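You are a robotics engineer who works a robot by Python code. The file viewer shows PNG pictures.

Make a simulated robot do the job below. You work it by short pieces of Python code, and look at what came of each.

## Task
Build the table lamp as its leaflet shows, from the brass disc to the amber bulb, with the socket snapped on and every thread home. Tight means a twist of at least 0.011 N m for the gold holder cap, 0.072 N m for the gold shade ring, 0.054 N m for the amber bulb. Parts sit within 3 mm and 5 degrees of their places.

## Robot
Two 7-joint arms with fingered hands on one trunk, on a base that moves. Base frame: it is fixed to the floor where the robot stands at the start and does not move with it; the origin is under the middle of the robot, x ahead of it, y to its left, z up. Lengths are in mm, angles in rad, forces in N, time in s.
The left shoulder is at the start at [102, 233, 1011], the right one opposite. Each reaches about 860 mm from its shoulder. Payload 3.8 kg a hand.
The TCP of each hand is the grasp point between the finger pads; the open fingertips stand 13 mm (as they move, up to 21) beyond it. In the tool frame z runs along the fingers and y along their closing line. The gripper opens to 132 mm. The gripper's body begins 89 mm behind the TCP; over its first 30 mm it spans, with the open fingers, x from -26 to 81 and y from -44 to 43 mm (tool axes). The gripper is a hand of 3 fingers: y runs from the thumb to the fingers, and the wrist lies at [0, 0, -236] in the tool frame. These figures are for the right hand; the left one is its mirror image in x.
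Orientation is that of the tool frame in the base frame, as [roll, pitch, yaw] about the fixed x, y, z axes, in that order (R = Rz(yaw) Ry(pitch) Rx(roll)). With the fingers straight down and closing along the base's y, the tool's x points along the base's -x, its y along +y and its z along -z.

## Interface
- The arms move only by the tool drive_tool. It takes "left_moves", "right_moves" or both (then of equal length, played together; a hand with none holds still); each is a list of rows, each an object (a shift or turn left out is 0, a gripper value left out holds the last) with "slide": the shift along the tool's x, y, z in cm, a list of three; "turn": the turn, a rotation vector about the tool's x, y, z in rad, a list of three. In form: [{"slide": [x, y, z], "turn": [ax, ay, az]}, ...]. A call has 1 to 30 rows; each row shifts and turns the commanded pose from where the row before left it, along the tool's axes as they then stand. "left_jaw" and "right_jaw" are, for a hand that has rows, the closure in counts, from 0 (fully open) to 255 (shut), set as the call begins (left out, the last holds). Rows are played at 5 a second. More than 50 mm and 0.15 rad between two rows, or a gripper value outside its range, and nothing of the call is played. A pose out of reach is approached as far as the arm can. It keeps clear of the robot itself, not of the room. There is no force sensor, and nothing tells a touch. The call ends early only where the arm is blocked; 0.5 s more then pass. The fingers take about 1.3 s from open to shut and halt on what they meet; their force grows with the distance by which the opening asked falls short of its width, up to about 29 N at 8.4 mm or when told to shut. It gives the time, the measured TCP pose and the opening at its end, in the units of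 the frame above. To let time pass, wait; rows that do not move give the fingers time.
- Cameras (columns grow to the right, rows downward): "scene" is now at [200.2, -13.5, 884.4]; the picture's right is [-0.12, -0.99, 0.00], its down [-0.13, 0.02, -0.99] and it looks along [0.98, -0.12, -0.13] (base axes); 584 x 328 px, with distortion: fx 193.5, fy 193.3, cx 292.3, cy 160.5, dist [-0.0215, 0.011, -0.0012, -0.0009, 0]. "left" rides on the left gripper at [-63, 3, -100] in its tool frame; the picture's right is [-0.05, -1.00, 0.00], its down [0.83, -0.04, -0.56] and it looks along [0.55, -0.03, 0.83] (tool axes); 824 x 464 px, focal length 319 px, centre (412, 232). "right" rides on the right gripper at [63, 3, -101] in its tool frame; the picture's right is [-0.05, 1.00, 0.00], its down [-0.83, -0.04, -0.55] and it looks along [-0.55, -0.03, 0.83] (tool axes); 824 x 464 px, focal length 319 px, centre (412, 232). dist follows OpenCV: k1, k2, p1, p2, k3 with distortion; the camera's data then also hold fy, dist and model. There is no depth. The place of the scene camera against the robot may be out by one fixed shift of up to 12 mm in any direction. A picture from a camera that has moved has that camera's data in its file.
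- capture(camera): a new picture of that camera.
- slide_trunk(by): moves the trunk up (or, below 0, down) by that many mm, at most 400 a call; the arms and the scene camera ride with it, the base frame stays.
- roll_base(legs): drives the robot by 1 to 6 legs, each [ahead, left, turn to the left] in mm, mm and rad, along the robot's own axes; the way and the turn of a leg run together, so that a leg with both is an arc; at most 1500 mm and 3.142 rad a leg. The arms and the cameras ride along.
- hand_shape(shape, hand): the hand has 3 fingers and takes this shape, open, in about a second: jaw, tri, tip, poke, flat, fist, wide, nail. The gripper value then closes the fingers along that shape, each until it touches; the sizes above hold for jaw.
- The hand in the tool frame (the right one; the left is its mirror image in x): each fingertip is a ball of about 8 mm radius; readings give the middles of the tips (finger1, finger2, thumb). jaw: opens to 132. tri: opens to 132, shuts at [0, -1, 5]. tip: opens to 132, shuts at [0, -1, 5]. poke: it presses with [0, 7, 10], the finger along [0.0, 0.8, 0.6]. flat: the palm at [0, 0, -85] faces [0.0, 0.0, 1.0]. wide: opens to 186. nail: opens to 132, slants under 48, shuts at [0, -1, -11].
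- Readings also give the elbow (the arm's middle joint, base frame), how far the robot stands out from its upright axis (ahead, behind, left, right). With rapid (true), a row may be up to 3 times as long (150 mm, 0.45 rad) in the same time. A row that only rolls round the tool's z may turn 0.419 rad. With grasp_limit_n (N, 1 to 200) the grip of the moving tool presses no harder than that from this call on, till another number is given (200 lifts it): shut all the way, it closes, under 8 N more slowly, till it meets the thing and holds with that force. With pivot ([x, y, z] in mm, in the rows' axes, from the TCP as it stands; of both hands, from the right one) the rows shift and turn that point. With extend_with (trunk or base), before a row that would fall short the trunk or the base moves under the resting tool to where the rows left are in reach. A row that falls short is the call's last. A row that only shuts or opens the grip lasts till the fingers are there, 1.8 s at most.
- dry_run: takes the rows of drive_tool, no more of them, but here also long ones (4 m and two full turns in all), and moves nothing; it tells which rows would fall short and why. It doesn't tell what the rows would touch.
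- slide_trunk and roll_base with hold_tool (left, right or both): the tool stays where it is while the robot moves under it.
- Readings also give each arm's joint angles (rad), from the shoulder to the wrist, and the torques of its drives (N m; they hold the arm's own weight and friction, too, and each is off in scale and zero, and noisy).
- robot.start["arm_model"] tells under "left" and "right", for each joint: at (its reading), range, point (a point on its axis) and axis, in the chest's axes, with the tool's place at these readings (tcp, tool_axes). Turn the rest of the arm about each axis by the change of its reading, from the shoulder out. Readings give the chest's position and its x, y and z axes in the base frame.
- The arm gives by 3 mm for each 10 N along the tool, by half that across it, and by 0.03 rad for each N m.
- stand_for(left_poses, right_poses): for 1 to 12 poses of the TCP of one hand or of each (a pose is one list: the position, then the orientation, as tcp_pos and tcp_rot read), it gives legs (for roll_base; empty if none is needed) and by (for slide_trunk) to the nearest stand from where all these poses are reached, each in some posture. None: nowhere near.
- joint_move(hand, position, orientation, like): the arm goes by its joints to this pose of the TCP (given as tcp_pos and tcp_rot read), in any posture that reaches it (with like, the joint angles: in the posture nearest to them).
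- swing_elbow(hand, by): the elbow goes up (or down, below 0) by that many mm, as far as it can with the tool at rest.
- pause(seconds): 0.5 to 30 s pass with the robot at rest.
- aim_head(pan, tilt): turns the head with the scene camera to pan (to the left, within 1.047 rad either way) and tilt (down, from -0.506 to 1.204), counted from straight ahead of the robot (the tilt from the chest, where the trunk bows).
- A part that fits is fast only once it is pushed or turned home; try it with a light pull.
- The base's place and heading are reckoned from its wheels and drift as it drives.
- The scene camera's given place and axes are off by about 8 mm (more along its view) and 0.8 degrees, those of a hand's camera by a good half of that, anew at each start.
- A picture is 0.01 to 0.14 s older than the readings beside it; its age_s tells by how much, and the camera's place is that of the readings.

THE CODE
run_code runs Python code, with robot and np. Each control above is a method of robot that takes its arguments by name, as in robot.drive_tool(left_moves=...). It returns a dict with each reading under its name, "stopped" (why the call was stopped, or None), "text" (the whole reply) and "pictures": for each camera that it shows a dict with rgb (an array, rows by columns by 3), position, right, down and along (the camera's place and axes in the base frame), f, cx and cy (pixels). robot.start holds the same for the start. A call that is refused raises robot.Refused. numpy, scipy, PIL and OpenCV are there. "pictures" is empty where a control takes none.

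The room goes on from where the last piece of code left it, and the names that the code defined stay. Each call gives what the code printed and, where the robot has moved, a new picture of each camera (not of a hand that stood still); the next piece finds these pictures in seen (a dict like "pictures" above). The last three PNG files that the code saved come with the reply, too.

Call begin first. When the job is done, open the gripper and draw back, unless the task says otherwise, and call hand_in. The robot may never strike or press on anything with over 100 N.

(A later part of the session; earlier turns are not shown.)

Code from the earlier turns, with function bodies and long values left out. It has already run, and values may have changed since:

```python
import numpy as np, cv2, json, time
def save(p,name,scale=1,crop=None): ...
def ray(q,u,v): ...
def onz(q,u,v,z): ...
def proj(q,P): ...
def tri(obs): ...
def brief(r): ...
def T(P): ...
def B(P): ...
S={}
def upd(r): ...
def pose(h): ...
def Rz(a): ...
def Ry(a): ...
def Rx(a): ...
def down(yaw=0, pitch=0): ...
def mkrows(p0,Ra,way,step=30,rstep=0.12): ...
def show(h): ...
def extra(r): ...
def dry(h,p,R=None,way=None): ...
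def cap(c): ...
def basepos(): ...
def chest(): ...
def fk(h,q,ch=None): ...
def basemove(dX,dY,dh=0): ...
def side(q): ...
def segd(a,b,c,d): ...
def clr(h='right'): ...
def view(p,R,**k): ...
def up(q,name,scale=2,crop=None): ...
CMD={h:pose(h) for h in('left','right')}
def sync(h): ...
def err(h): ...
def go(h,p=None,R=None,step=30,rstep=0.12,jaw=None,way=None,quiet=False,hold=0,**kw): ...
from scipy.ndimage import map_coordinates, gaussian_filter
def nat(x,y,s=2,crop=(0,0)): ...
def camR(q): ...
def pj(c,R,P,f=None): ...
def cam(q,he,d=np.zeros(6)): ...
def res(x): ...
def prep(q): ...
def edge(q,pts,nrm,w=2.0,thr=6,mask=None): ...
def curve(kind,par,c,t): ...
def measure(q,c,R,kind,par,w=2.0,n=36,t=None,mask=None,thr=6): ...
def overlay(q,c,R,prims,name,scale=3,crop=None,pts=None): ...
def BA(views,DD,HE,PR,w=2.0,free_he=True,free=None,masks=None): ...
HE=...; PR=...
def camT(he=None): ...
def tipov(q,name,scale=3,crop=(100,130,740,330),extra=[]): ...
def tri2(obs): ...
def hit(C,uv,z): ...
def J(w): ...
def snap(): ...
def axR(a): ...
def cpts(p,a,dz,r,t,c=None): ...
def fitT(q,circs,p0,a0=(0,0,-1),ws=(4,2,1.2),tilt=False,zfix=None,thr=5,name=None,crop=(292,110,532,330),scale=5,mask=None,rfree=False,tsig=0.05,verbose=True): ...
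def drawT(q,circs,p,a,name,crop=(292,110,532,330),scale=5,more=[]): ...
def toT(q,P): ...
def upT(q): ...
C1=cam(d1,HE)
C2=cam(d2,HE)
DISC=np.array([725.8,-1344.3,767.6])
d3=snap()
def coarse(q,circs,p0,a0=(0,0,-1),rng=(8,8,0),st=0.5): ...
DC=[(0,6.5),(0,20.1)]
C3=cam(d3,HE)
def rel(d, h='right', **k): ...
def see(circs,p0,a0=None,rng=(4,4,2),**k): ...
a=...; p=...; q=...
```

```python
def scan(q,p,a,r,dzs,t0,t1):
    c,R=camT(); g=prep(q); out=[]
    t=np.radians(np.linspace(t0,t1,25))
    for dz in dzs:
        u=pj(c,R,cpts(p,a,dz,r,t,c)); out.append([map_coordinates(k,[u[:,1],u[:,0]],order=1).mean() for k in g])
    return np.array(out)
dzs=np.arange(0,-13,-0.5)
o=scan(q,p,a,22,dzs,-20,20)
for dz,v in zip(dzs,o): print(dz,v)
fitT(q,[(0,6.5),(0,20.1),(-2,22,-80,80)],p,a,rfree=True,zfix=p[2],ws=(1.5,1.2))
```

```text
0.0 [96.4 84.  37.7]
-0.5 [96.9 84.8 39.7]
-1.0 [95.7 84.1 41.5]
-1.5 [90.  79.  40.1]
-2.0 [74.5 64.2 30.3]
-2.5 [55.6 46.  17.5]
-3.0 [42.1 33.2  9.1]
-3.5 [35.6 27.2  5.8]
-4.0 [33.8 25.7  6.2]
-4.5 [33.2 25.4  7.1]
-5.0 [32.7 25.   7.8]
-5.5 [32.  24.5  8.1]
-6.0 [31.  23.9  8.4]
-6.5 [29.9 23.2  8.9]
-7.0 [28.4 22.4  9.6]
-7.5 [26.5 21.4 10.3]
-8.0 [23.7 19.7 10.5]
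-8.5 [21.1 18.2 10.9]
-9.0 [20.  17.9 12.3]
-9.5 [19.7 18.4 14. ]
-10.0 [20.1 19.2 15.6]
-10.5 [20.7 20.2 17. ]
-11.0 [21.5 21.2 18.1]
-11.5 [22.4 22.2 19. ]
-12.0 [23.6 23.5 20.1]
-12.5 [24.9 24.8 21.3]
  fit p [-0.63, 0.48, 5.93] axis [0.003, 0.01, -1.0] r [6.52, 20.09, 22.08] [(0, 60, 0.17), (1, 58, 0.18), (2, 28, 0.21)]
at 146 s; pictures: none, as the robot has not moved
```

```python
rel([0,0,-2.0],step=2)
go('right',jaw=255,hold=3,grasp_limit_n=12); print(S['right_fingertips'])
q,p,a=see(DC,p,rng=(2,2,1),name='a.png',tilt=True)
rel([0,0,-16],step=4); print(S['right_fingertips'])
q,p,a=see(DC,p,rng=(2,2,3),name='b.png',tilt=True)
```

```text
right t=146.3 p [  725.2 -1339.6   774.3] err [-0.4  0.4  0.9] rerr(mrad) [-9.6 -1.   7. ] w 65.5 q [1.044, 1.977, -1.911, 1.892, 1.726, -0.511, 1.932]
right t=147.6 p [  726.4 -1339.3   774.6] err [0.8 0.6 1.2] rerr(mrad) [-1.6 -2.   7. ] w 40.3 q [1.044, 1.977, -1.913, 1.89, 1.745, -0.508, 1.913]
[[12.3, 29.8, 5.0], [-11.9, 29.6, 4.7], [0.1, -29.1, 4.4]]
  fit p [-0.91, 0.82, 6.51] axis [0.003, 0.005, -1.0] r  [(0, 60, 0.2), (1, 58, 0.19)]
  world [  725.5 -1340.2   768.1]
right t=148.9 p [  725.3 -1340.3   789.8] err [-0.3 -0.3  0.4] rerr(mrad) [-1.6 -2.   7. ] w 19.9 q [1.054, 2.025, -1.888, 1.915, 1.758, -0.548, 1.892]
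[[11.6, 18.4, 4.8], [-11.4, 19.0, 5.1], [-0.3, -17.0, 3.3]]
  fit p [-5.44, 1.28, 8.08] axis [0.082, 0.022, -0.996] r  [(0, 19, 0.57), (1, 15, 0.39)]
  world [  719.9 -1341.6   781.7]
at 149 s; pictures: scene, right, a.png, b.png
```

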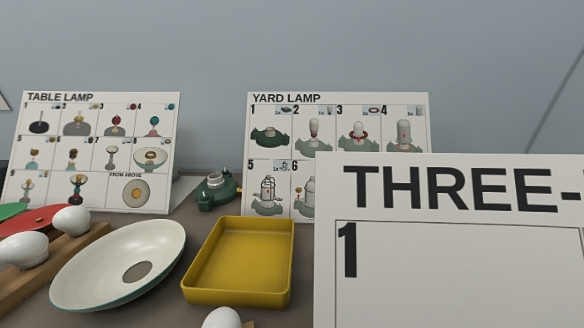

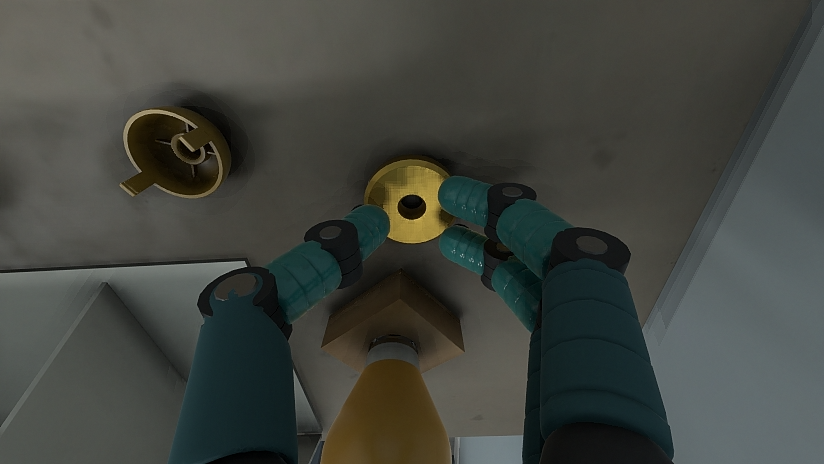

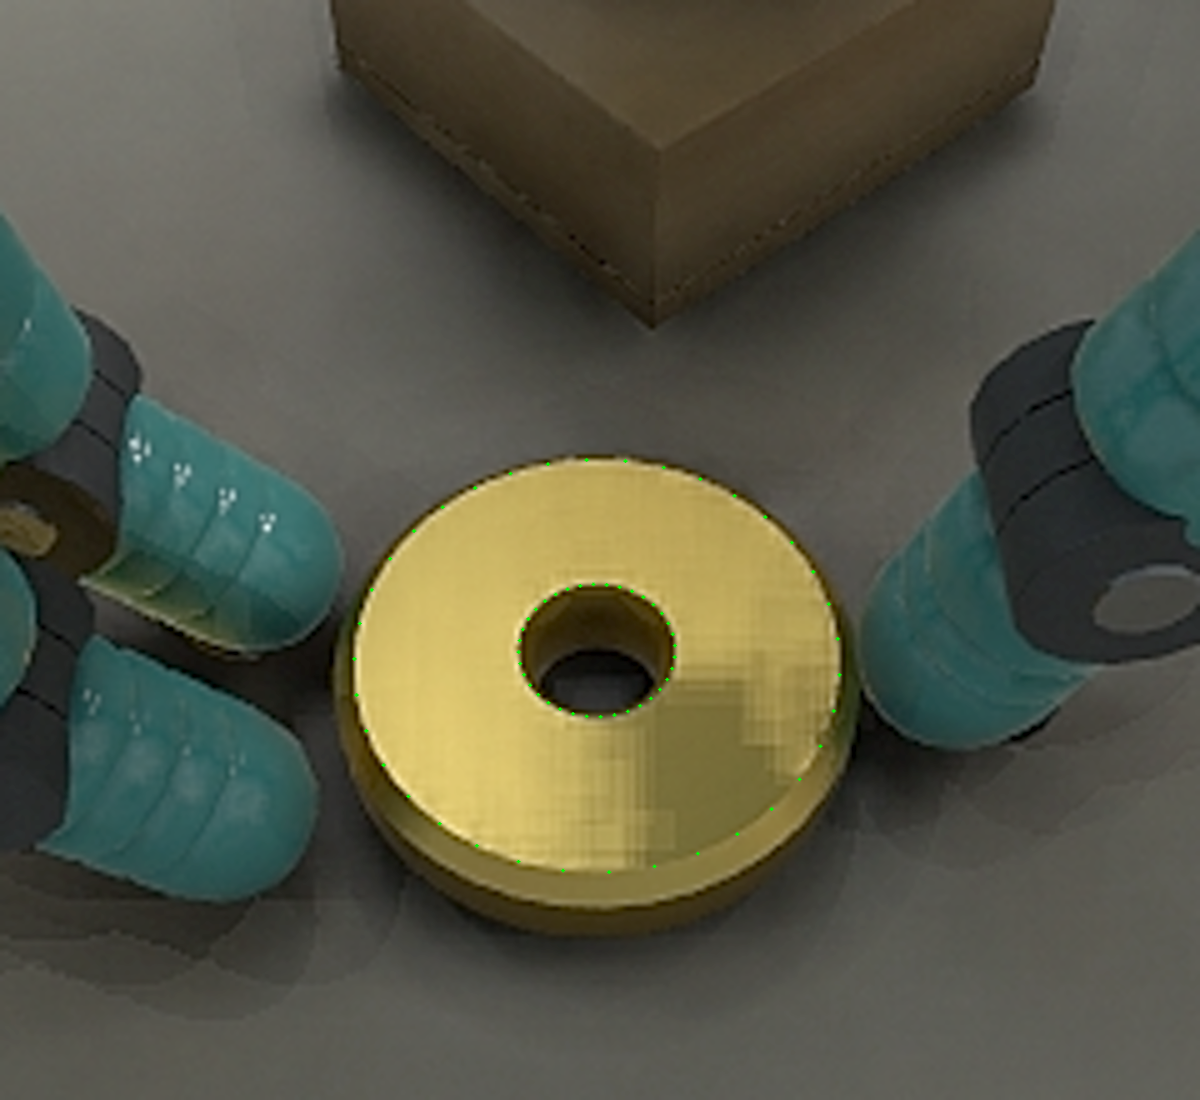

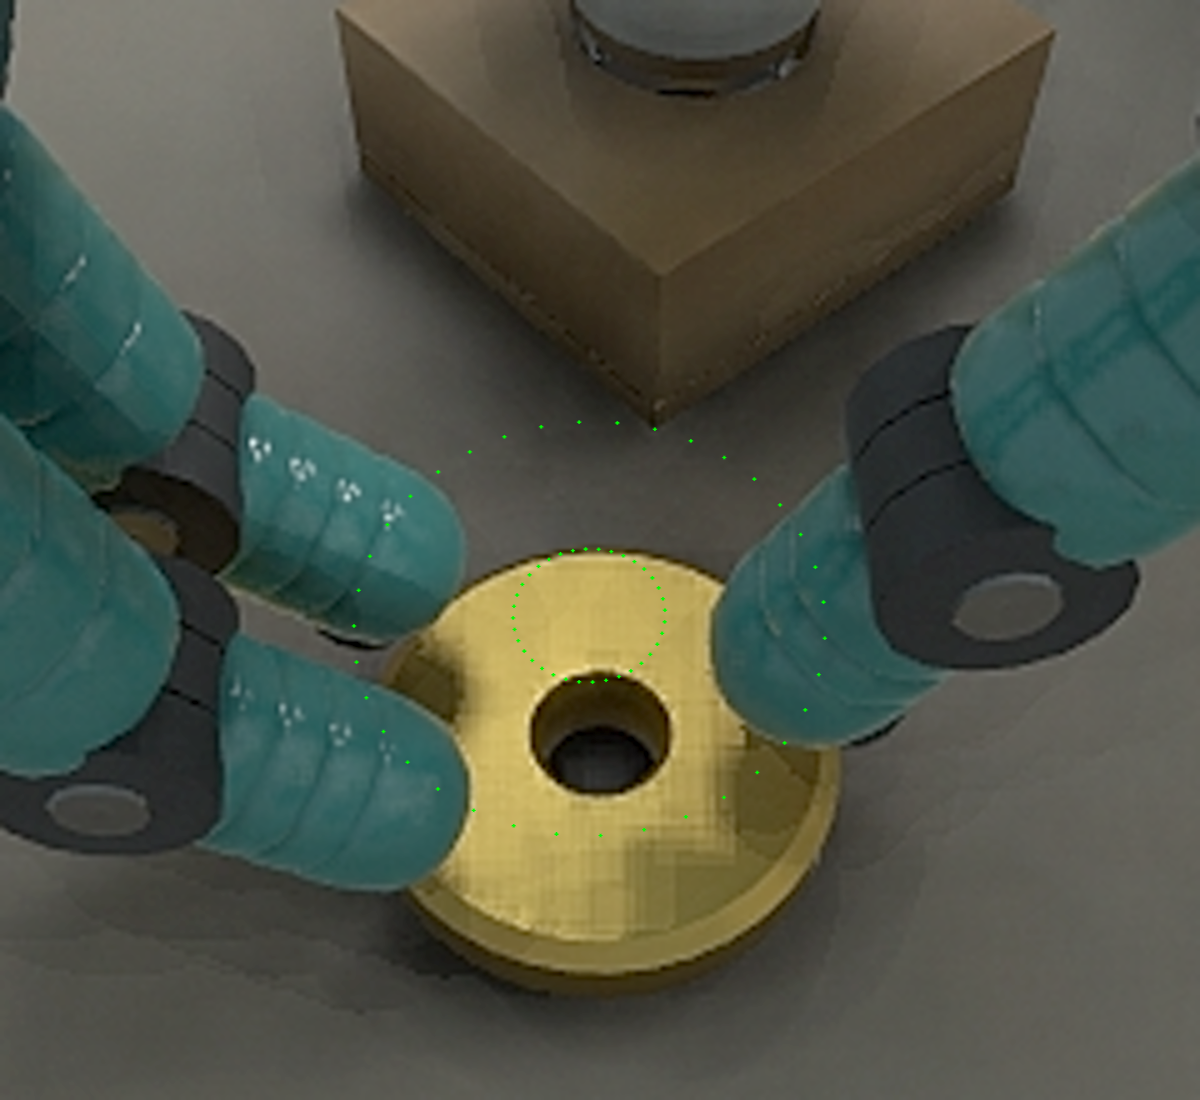

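```python
upd(robot.pause(seconds=0.5)); print(S['right_grip_width'])
go('right',jaw=J(54),hold=3)
q,p,a=see(DC,[-0.9,0.8,21.7],rng=(3,3,2))
rel([p[0],p[1]-1.0,p[2]-7.5],step=3)
q,p,a=see(DC,[0,1,7.5],rng=(2,2,2))
rel([0,0,p[2]-6.7],step=3)
q,p,a=see(DC,p,rng=(2,2,2))
go('right',jaw=255,grasp_limit_n=12,quiet=True); print(S['time_s'],S['right_fingertips'],S['right_grip_width'])
for i in range(3):
    upd(robot.pause(seconds=0.6)); print(S['time_s'],S['right_fingertips'],S['right_grip_width'])
q,p,a=see(DC,p,rng=(2,2,1),name='a.png',tilt=True)
```

```text
0.1
right t=151.4 p [  725.1 -1340.2   789.7] err [-0.4 -0.2  0.3] rerr(mrad) [-1.6 -0.   7. ] w 53.9 q [1.054, 2.025, -1.888, 1.915, 1.759, -0.548, 1.892]
  fit p [-1.53, 0.35, 22.09] axis [0.0, 0.002, -1.0] r  [(0, 60, 0.21), (1, 57, 0.24)]
  world [  723.6 -1340.6   767.6]
right t=152.7 p [  723.4 -1338.3   774.6] err [-0.6  1.1 -0.2] rerr(mrad) [-1.6 -0.   7. ] w 53.9 q [1.031, 1.983, -1.902, 1.901, 1.735, -0.506, 1.925]
  fit p [0.67, 1.99, 6.99] axis [0.0, 0.002, -1.0] r  [(0, 60, 0.2), (1, 59, 0.21)]
  world [  724.1 -1340.3   767.6]
right t=153.2 p [  722.6 -1339.    774.6] err [-1.4  0.4  0.1] rerr(mrad) [-1.6 -2.   7. ] w 53.6 q [1.03, 1.983, -1.904, 1.897, 1.738, -0.503, 1.92]
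  fit p [0.47, 1.7, 6.38] axis [0.002, 0.002, -1.0] r  [(0, 60, 0.19), (1, 58, 0.21)]
  world [  723.1 -1340.7   768.2]
154.6 [[11.2, 26.9, 4.7], [-11.6, 25.3, 5.1], [-0.1, -25.9, 4.6]] 36.9
155.2 [[11.2, 26.9, 4.7], [-11.6, 25.3, 5.1], [-0.1, -25.9, 4.6]] 36.7
155.8 [[11.2, 26.9, 4.7], [-11.6, 25.3, 5.1], [-0.1, -25.9, 4.6]] 36.7
156.4 [[11.2, 26.9, 4.7], [-11.6, 25.3, 5.1], [-0.1, -25.9, 4.6]] 36.7
  fit p [1.18, 1.41, 6.75] axis [0.003, 0.005, -1.0] r  [(0, 60, 0.2), (1, 55, 0.25)]
  world [  723.1 -1340.6   767.7]
at 156 s; pictures: scene, right, a.png
```

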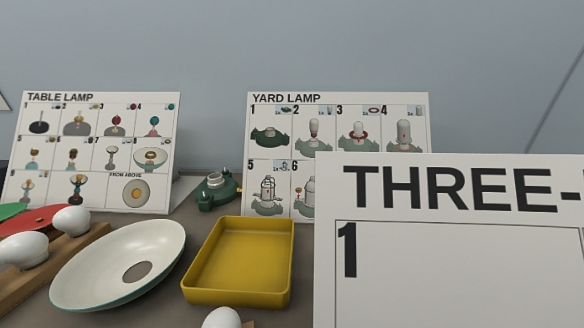

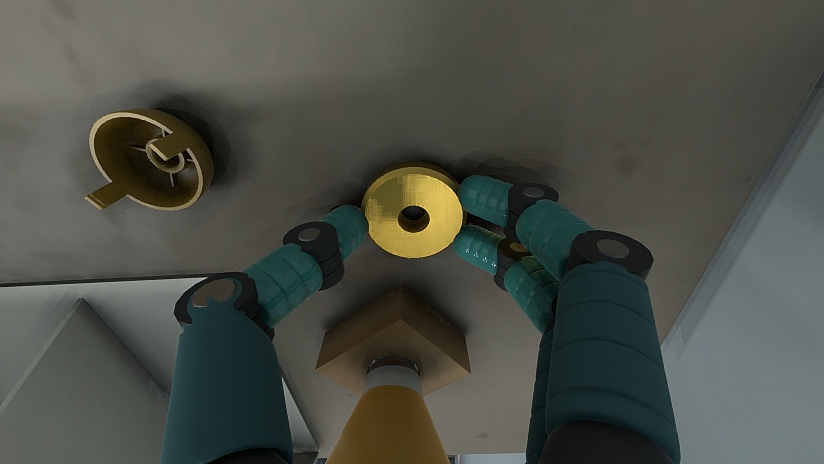

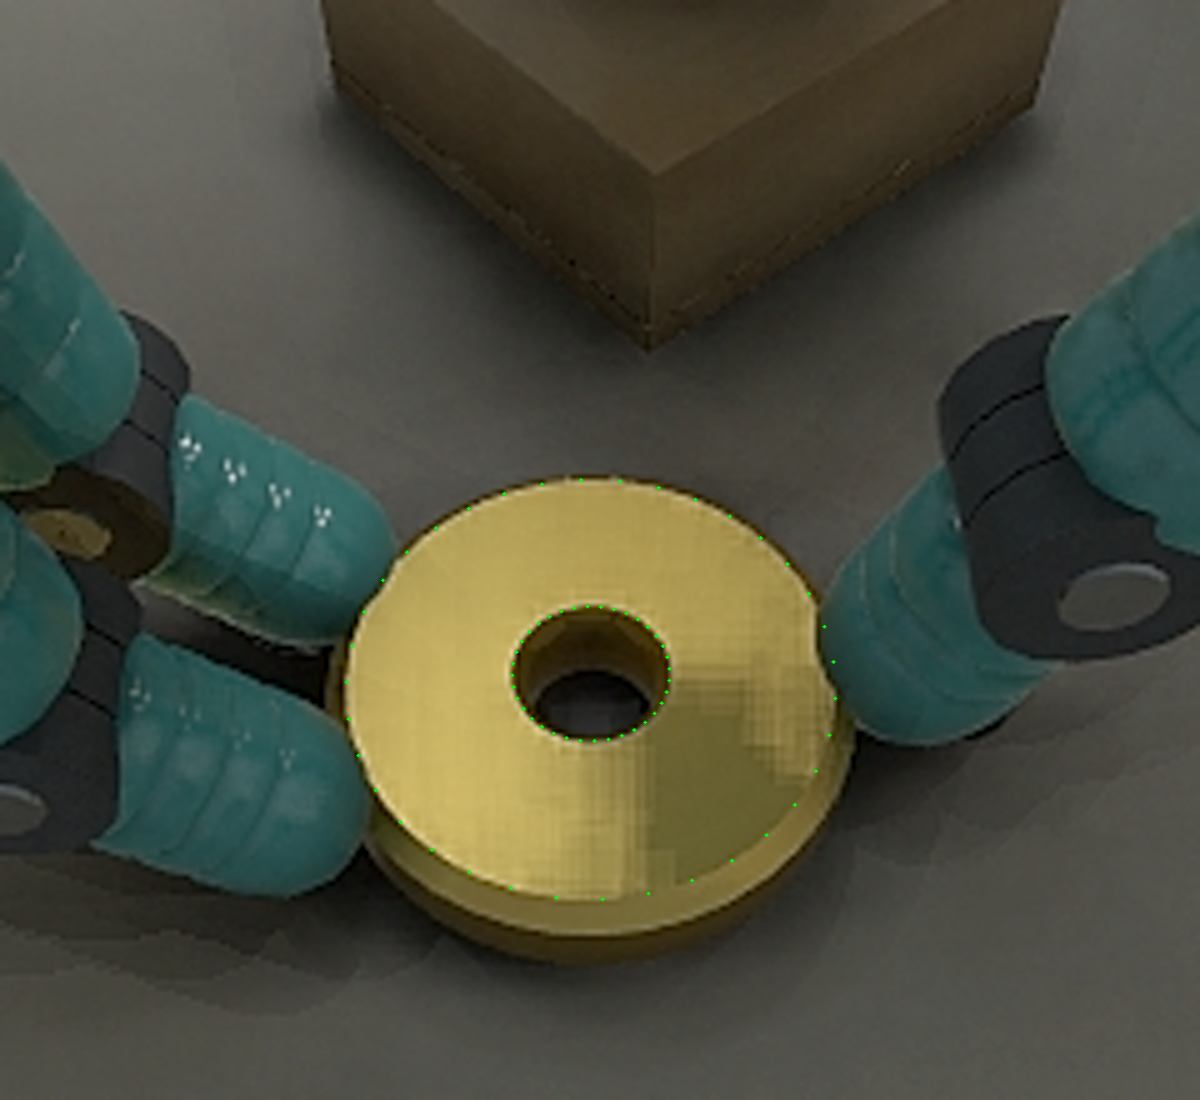

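```python
rel([0,0,-8],step=1.5); print(S['right_fingertips'])
q,p,a=see(DC,p,rng=(2,2,8),name='b.png',tilt=True)
```

```text
right t=158.1 p [  723.7 -1339.1   782.2] err [-0.3  0.2 -0.3] rerr(mrad) [-1.6 -0.   7. ] w 26.1 q [1.035, 2.005, -1.892, 1.911, 1.747, -0.524, 1.908]
[[11.9, 17.8, 3.1], [-12.0, 17.2, 2.5], [-0.6, -15.4, 1.7]]
  fit p [0.54, 0.5, -3.25] axis [-0.063, 0.044, -0.997] r  [(0, 28, 0.52), (1, 14, 0.54)]
  world [  724.3 -1339.6   785.4]
at 158 s; pictures: scene, right, b.png
```

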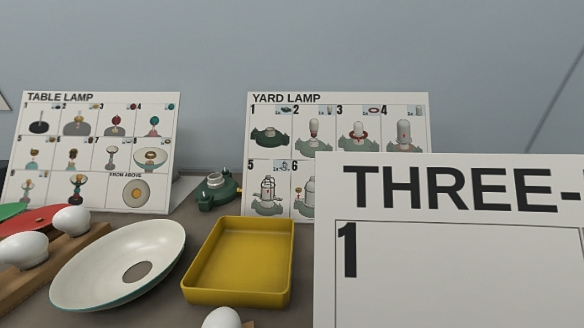

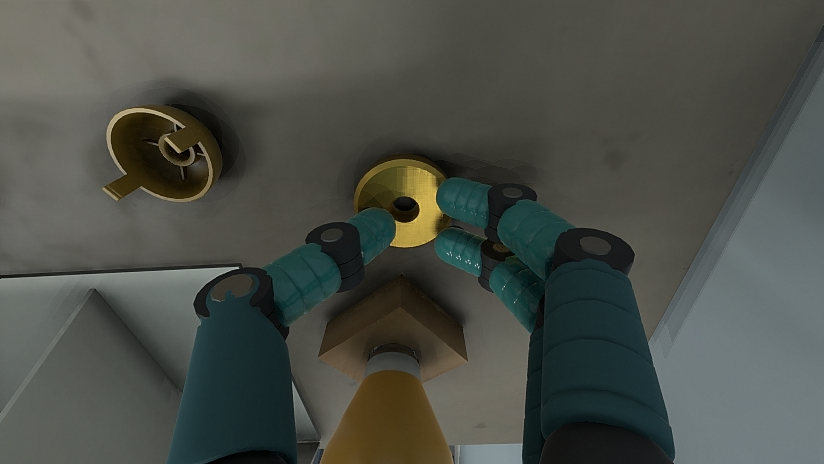

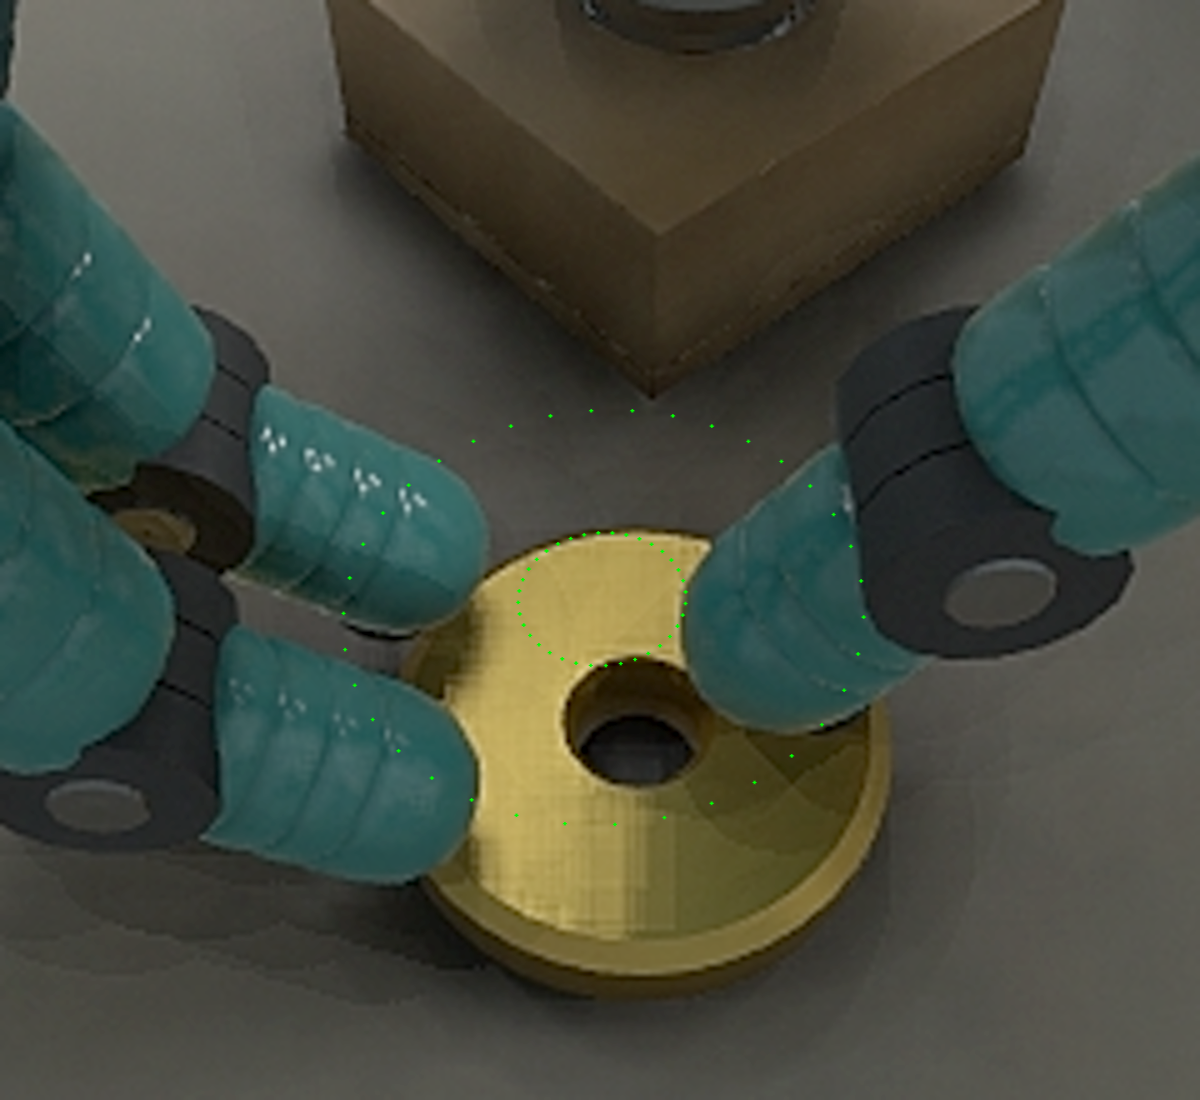

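```python
rel([0,0,-22],step=6,jaw=J(50))
r=upd(robot.hand_shape(shape='nail',hand='right')); extra(r)
ims=[]
for w in (56,52,48,44):
    go('right',jaw=J(w),hold=2,quiet=True); print(w,S['right_fingertips'],S['right_grip_width'])
    ims.append(cap('right')['rgb'][::-1,::-1][170:330,282:542])
save(np.vstack([np.hstack(ims[:2]),np.hstack(ims[2:])]),'a.png',3)
```

```text
right t=159.7 p [  722.9 -1341.    802.5] err [-1.1 -1.7 -2. ] rerr(mrad) [-1.6 -0.   7. ] w 49.9 q [1.148, 2.061, -1.95, 1.932, 1.751, -0.599, 1.885]
56 [[11.9, 35.4, -5.6], [-12.1, 35.3, -5.5], [0.0, -36.6, -7.2]] 56.2
52 [[12.0, 32.0, -7.3], [-12.2, 32.7, -6.6], [0.1, -33.3, -9.5]] 51.8
48 [[11.4, 30.4, -11.2], [-12.0, 28.8, -10.8], [-0.3, -31.0, -11.5]] 42.4
44 [[11.4, 30.4, -11.2], [-12.0, 28.8, -10.8], [-0.3, -31.0, -11.5]] 43.1
at 166 s; pictures: scene, right, a.png
```

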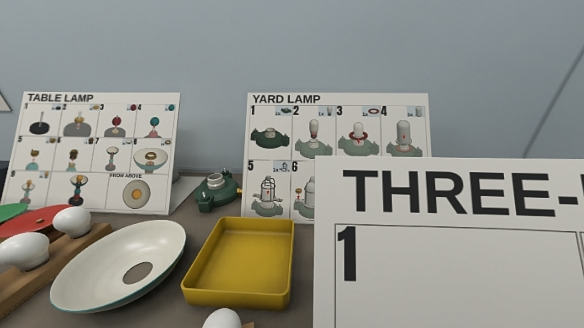

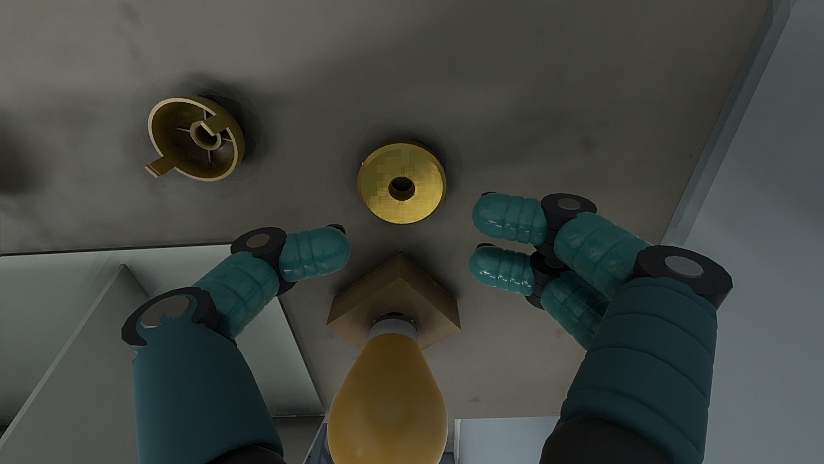

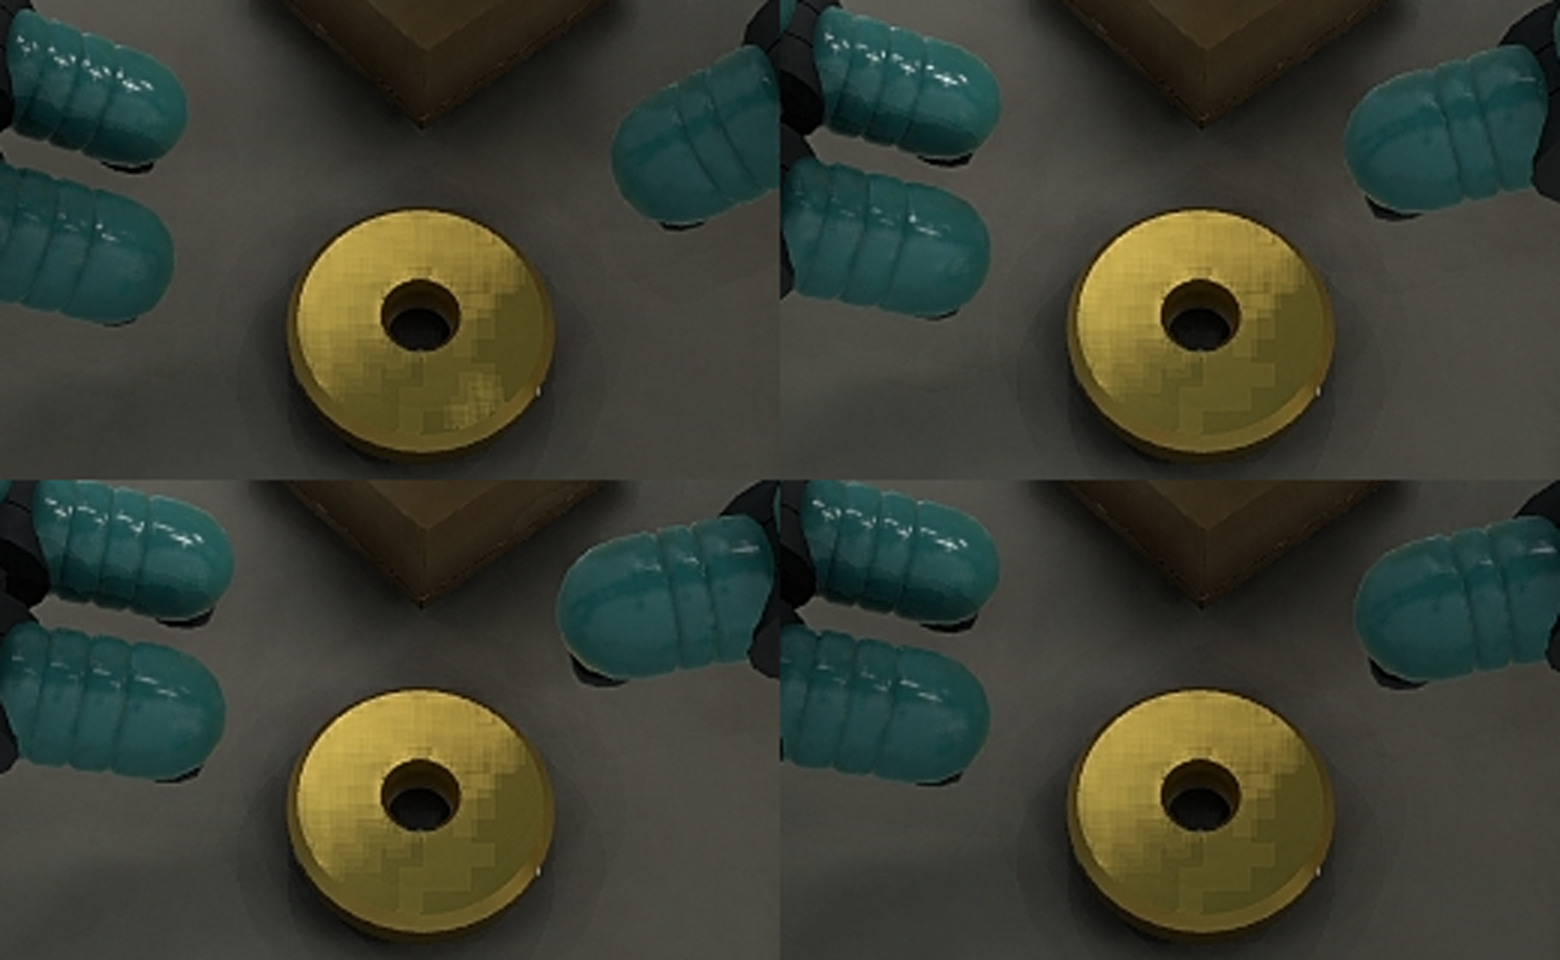

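```python
go('right',jaw=J(49),hold=4,grasp_limit_n=200); print(S['right_fingertips'])
q,p,a=see(DC,[0,-3,35],rng=(4,5,3))
rel([p[0],p[1]-0.5,p[2]-5],step=4)
q,p,a=see(DC,[0,0.5,5],rng=(3,3,2),name='a.png'); print(S['right_fingertips'],S['right_grip_width']); clr()
```

```text
right t=167.4 p [  723.3 -1340.9   802.7] err [-0.8 -1.5 -1.8] rerr(mrad) [-1.6 -0.   7. ] w 49.4 q [1.148, 2.061, -1.948, 1.934, 1.751, -0.599, 1.885]
[[11.3, 33.6, -10.0], [-12.3, 32.6, -10.0], [0.0, -33.7, -10.6]]
  fit p [0.72, -4.41, 36.65] axis [0.0, 0.002, -1.0] r  [(0, 60, 0.21), (1, 50, 0.2)]
  world [  723.9 -1336.5   766. ]
right t=169.6 p [  724.4 -1333.2   774.2] err [-0.4  1.3  1.3] rerr(mrad) [-1.6 -0.   7. ] w 49.4 q [1.105, 1.969, -1.976, 1.901, 1.703, -0.511, 1.957]
  fit p [0.54, 2.35, 5.15] axis [0.0, 0.002, -1.0] r  [(0, 60, 0.2), (1, 60, 0.21)]
  world [  724.9 -1335.5   769.1]
[[11.3, 33.6, -10.0], [-12.3, 32.6, -10.0], [0.0, -33.7, -10.6]] 49.4
   elbow [  573.3 -1362.7  1266.9] wrist [  722.6 -1333.2  1009.6] leaflet d: upper 238 fore 100 hand 109 chest [ 332.  -865.1 1175.2]
at 170 s; pictures: scene, right, a.png
```

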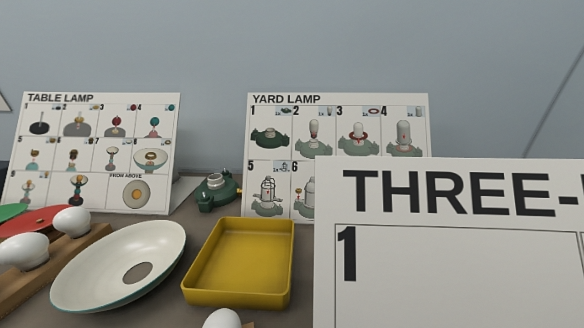

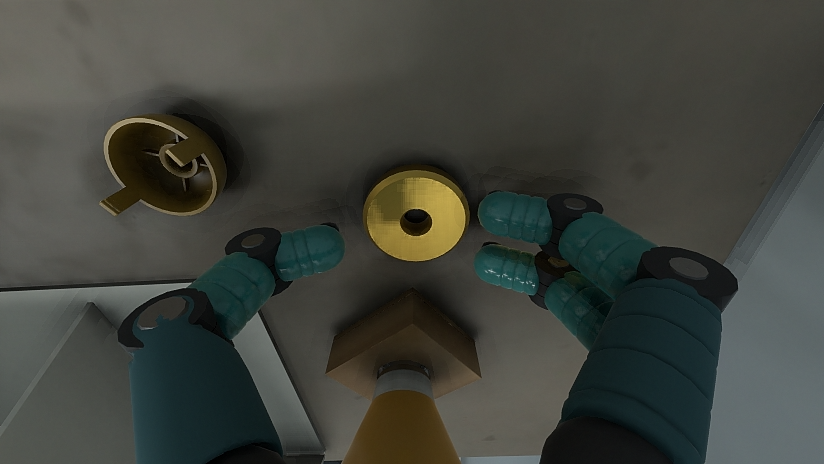

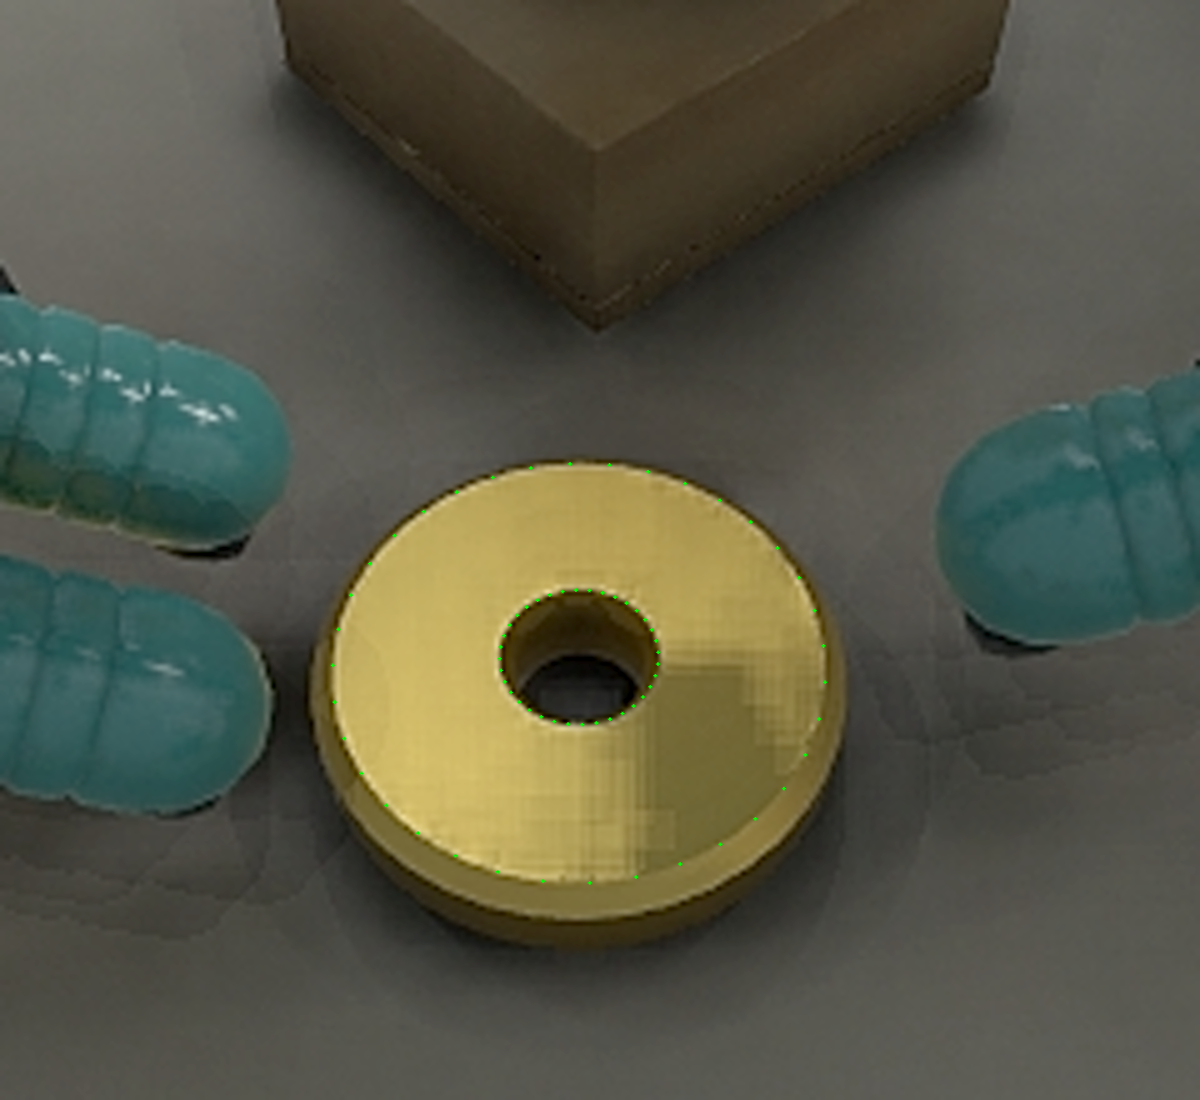

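```python
rel([p[0],p[1]-1.5,9],step=3)
q,p,a=see(DC,[0,1.5,-3.8],rng=(2,2,2))
for i in range(6):
    z0=p[2]
    rel([0,0,1.3],step=2); q,p,a=see(DC,p-[0,0,1],rng=(1,1,1),name='a.png'); print(S['right_fingertips'],S['right_joint torques'])
    if z0-p[2]<0.6: break
```

```text
right t=170.7 p [  725.  -1336.    764.2] err [-0.3 -0.8  0.3] rerr(mrad) [-1.6 -0.   7. ] w 49.4 q [1.089, 1.941, -1.984, 1.878, 1.712, -0.483, 1.951]
  fit p [0.26, 0.22, -4.25] axis [0.0, 0.002, -1.0] r  [(0, 60, 0.24), (1, 56, 0.18)]
  world [  725.2 -1336.3   768.4]
right t=171.2 p [  724.8 -1335.1   762. ] err [-0.5  0.2 -0.6] rerr(mrad) [-1.6 -0.   7. ] w 49.4 q [1.087, 1.937, -1.986, 1.876, 1.71, -0.48, 1.955]
  fit p [0.31, 0.29, -5.23] axis [0.0, 0.002, -1.0] r  [(0, 60, 0.22), (1, 56, 0.19)]
  world [  725.1 -1335.4   767.2]
[[11.3, 33.6, -10.0], [-12.3, 32.6, -10.0], [0.0, -33.7, -10.6]] [2.75, 9.65, 2.5, -0.88, -0.16, 0.22, 0.09]
right t=171.7 p [  724.3 -1335.3   762.3] err [-1. -0.  1.] rerr(mrad) [-1.6 -0.   7. ] w 49.4 q [1.086, 1.934, -1.986, 1.874, 1.71, -0.478, 1.955]
  fit p [0.45, 0.34, -6.43] axis [0.0, 0.002, -1.0] r  [(0, 60, 0.21), (1, 58, 0.21)]
  world [  724.7 -1335.6   768.7]
[[11.3, 33.6, -10.0], [-12.3, 32.6, -10.0], [0.0, -33.7, -10.6]] [2.77, 9.69, 2.44, -0.89, -0.15, 0.21, 0.1]
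right t=172.1 p [  725.5 -1335.3   760. ] err [0.2 0.  0. ] rerr(mrad) [-1.6 -0.   7. ] w 49.4 q [1.084, 1.932, -1.988, 1.873, 1.709, -0.475, 1.957]
  fit p [0.44, 0.38, -7.6] axis [0.0, 0.002, -1.0] r  [(0, 60, 0.21), (1, 57, 0.23)]
  world [  726.  -1335.6   767.6]
[[11.3, 33.6, -10.0], [-12.3, 32.6, -10.0], [0.0, -33.7, -10.6]] [2.74, 9.74, 2.45, -0.91, -0.14, 0.2, 0.09]
right t=172.5 p [  723.  -1336.    759.1] err [-2.3 -0.7  0.4] rerr(mrad) [-1.6 -2.   7. ] w 49.4 q [1.082, 1.93, -1.99, 1.873, 1.705, -0.469, 1.96]
  fit p [1.15, 0.07, -8.54] axis [0.002, 0.002, -1.0] r  [(0, 60, 0.23), (1, 58, 0.2)]
  world [  724.1 -1336.1   767.6]
[[11.3, 33.6, -10.0], [-12.3, 32.6, -10.0], [0.0, -33.7, -10.6]] [2.87, 9.65, 2.45, -0.45, -0.17, 0.22, 0.1]
right t=173.2 p [  725.6 -1336.6   758.4] err [ 0.3 -1.3  1. ] rerr(mrad) [-1.6 -2.   5. ] w 49.2 q [1.08, 1.925, -1.99, 1.866, 1.71, -0.469, 1.957]
  fit p [0.18, -0.52, -9.67] axis [0.002, 0.002, -1.0] r  [(0, 60, 0.22), (1, 57, 0.18)]
  world [  725.8 -1336.    768.1]
[[12.4, 31.6, -9.9], [-12.3, 32.6, -10.0], [0.0, -33.7, -10.6]] [2.61, 9.13, 2.37, -0.65, -0.24, 0.26, 0.08]
right t=173.6 p [  725.6 -1336.2   758.1] err [ 0.3 -0.9  2. ] rerr(mrad) [-3.6 -2.   7. ] w 49.1 q [1.08, 1.923, -1.99, 1.868, 1.705, -0.468, 1.963]
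  fit p [0.16, -0.33, -9.78] axis [0.002, 0.004, -1.0] r  [(0, 60, 0.23), (1, 57, 0.2)]
  world [  725.7 -1335.8   767.9]
[[12.3, 32.2, -9.7], [-11.1, 32.5, -10.3], [-0.5, -32.7, -10.7]] [2.32, 7.64, 2.39, -0.07, -0.02, 0.33, 0.06]
at 174 s; pictures: scene, right, a.png
```

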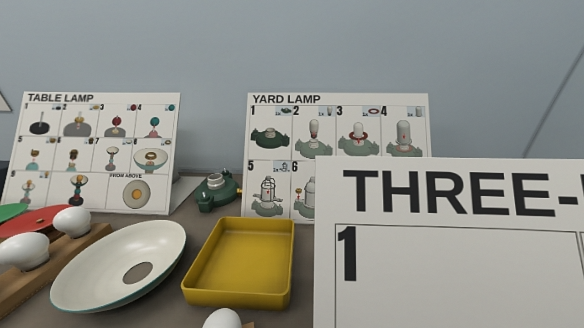

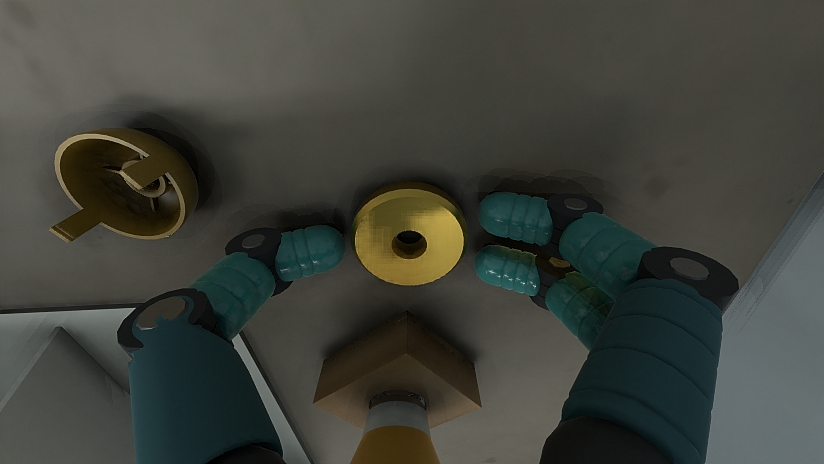

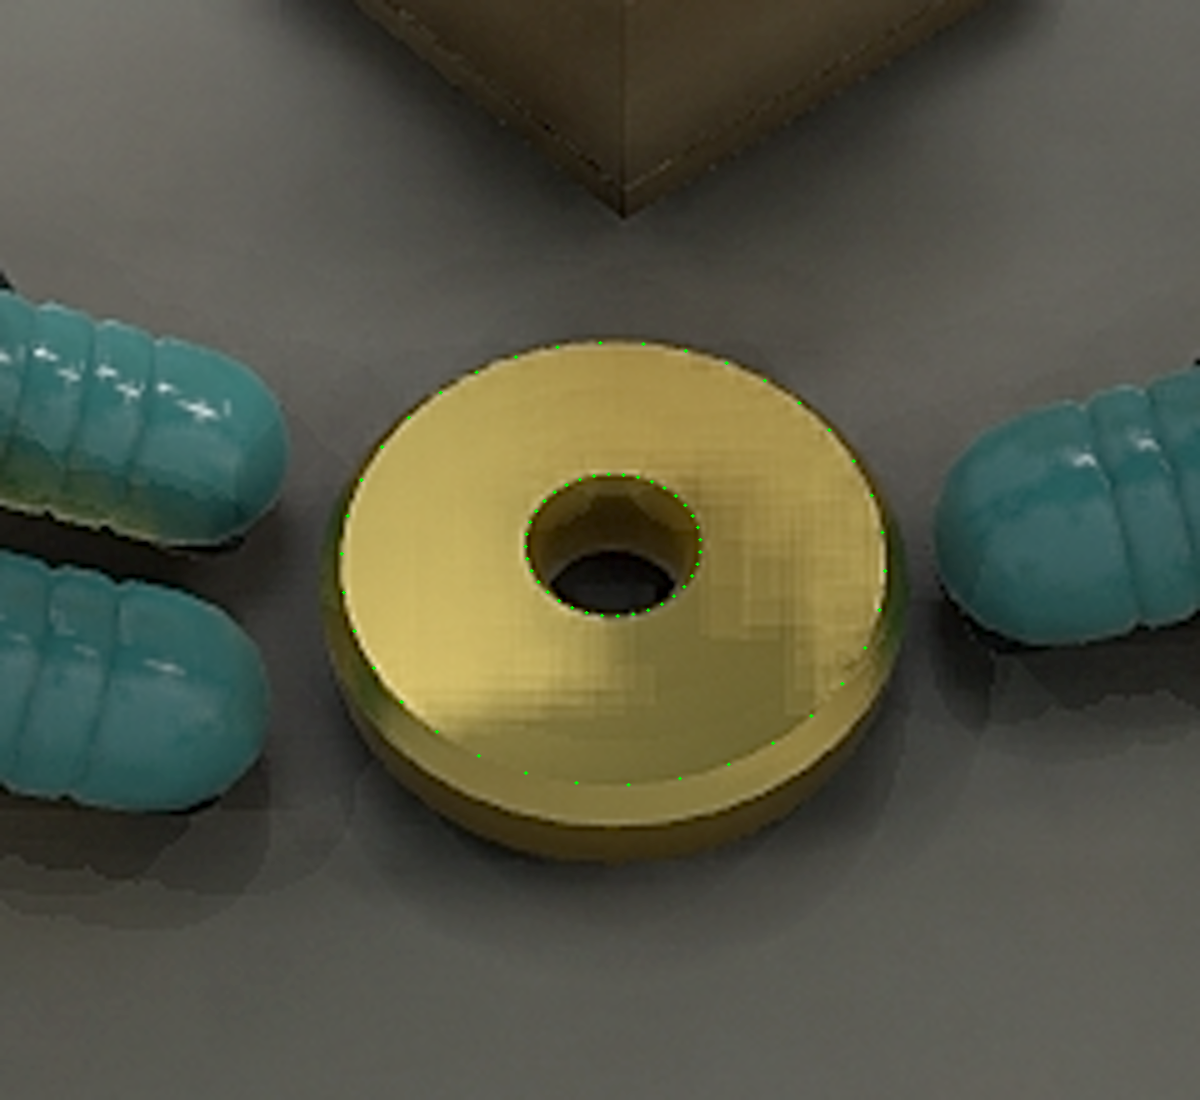

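```python
rel([0,0,0.7],jaw=255,grasp_limit_n=5); print(S['time_s'],S['right_fingertips'],S['right_grip_width'])
for i in range(3):
    upd(robot.pause(seconds=0.6)); print(S['time_s'],S['right_fingertips'],S['right_grip_width'])
q,p,a=see(DC,p,rng=(2,2,2),name='a.png',tilt=True)
```

```text
right t=174.3 p [  725.2 -1336.9   757.2] err [-0.  -1.7  1.8] rerr(mrad) [-1.6 -2.   7. ] w 39.3 q [1.079, 1.922, -1.99, 1.864, 1.709, -0.466, 1.96]
174.3 [[12.0, 27.1, -10.5], [-12.1, 27.4, -11.0], [0.5, -27.2, -12.0]] 39.3
174.9 [[12.0, 27.1, -10.5], [-12.1, 27.4, -11.0], [0.5, -27.2, -12.0]] 38.7
175.5 [[12.0, 27.1, -10.5], [-12.1, 27.4, -11.0], [0.5, -27.2, -12.0]] 38.5
176.1 [[12.0, 27.1, -10.5], [-12.1, 27.4, -11.0], [0.5, -27.2, -12.0]] 38.5
  fit p [0.1, 0.68, -11.41] axis [0.003, 0.007, -1.0] r  [(0, 60, 0.24), (1, 58, 0.2)]
  world [  724.8 -1335.7   767.8]
at 176 s; pictures: scene, right, a.png
```

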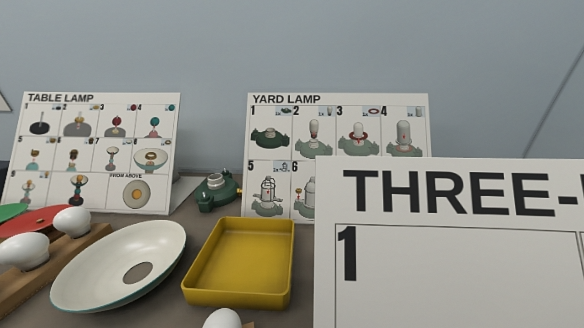

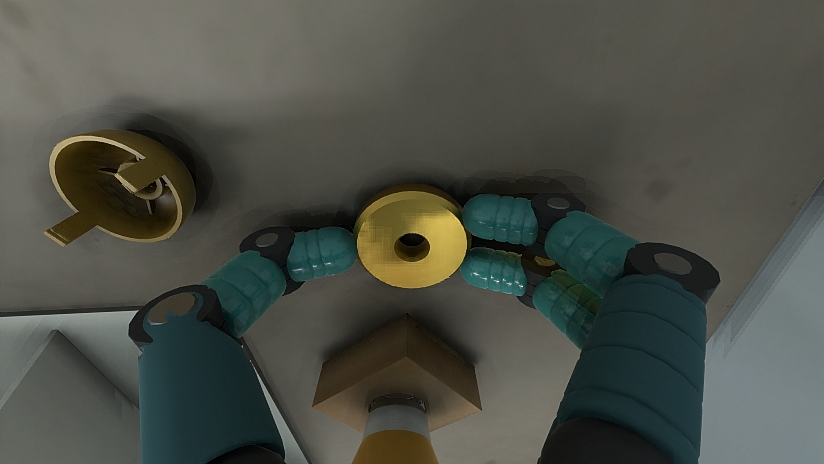

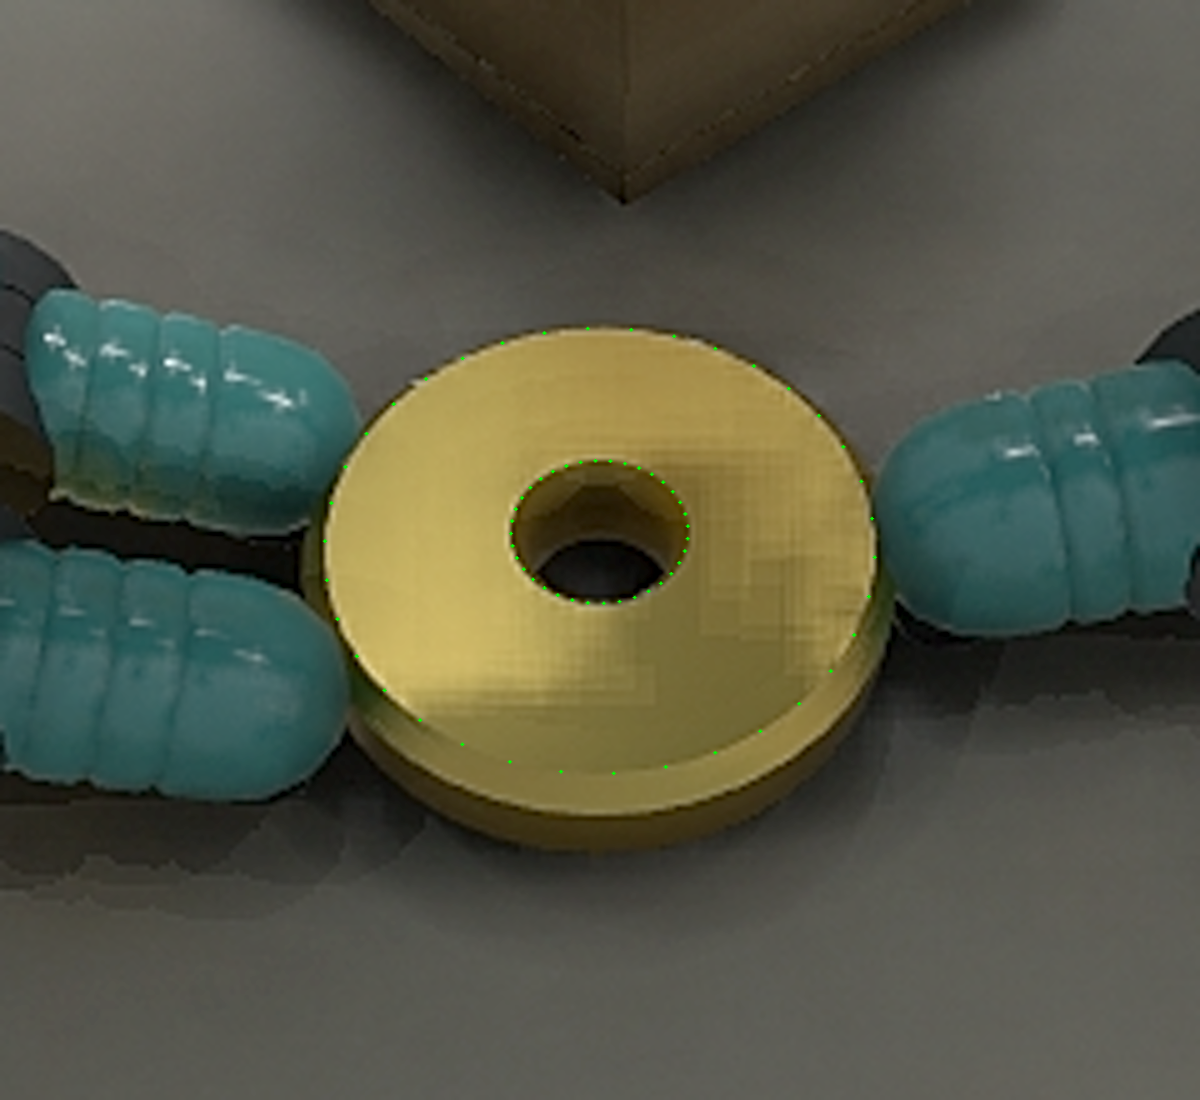

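```python
rel([0,0,-10],step=3); print(S['right_fingertips'])
q,p,a=see(DC,p+[0,0,3],rng=(2,2,5),name='a.png',tilt=True)
upd(robot.pause(seconds=2)); print(S['right_grip_width'])
q,p,a=see(DC,p,a,rng=(2,2,2),name='a.png',tilt=True)
```

```text
right t=177.4 p [  725.2 -1335.5   766.7] err [-0.1 -0.2  1.3] rerr(mrad) [-1.6 -4.   7. ] w 37.6 q [1.086, 1.948, -1.976, 1.885, 1.709, -0.489, 1.957]
[[12.0, 27.1, -10.5], [-12.1, 27.4, -11.0], [0.5, -27.2, -12.0]]
  fit p [0.04, 0.76, -10.63] axis [0.005, 0.02, -1.0] r  [(0, 60, 0.25), (1, 57, 0.16)]
  world [  725.2 -1336.2   777.3]
37.5
  fit p [0.02, 0.72, -10.5] axis [0.006, 0.016, -1.0] r  [(0, 60, 0.26), (1, 57, 0.19)]
  world [  725.1 -1336.2   776.9]
at 179 s; pictures: scene, right, a.png
```

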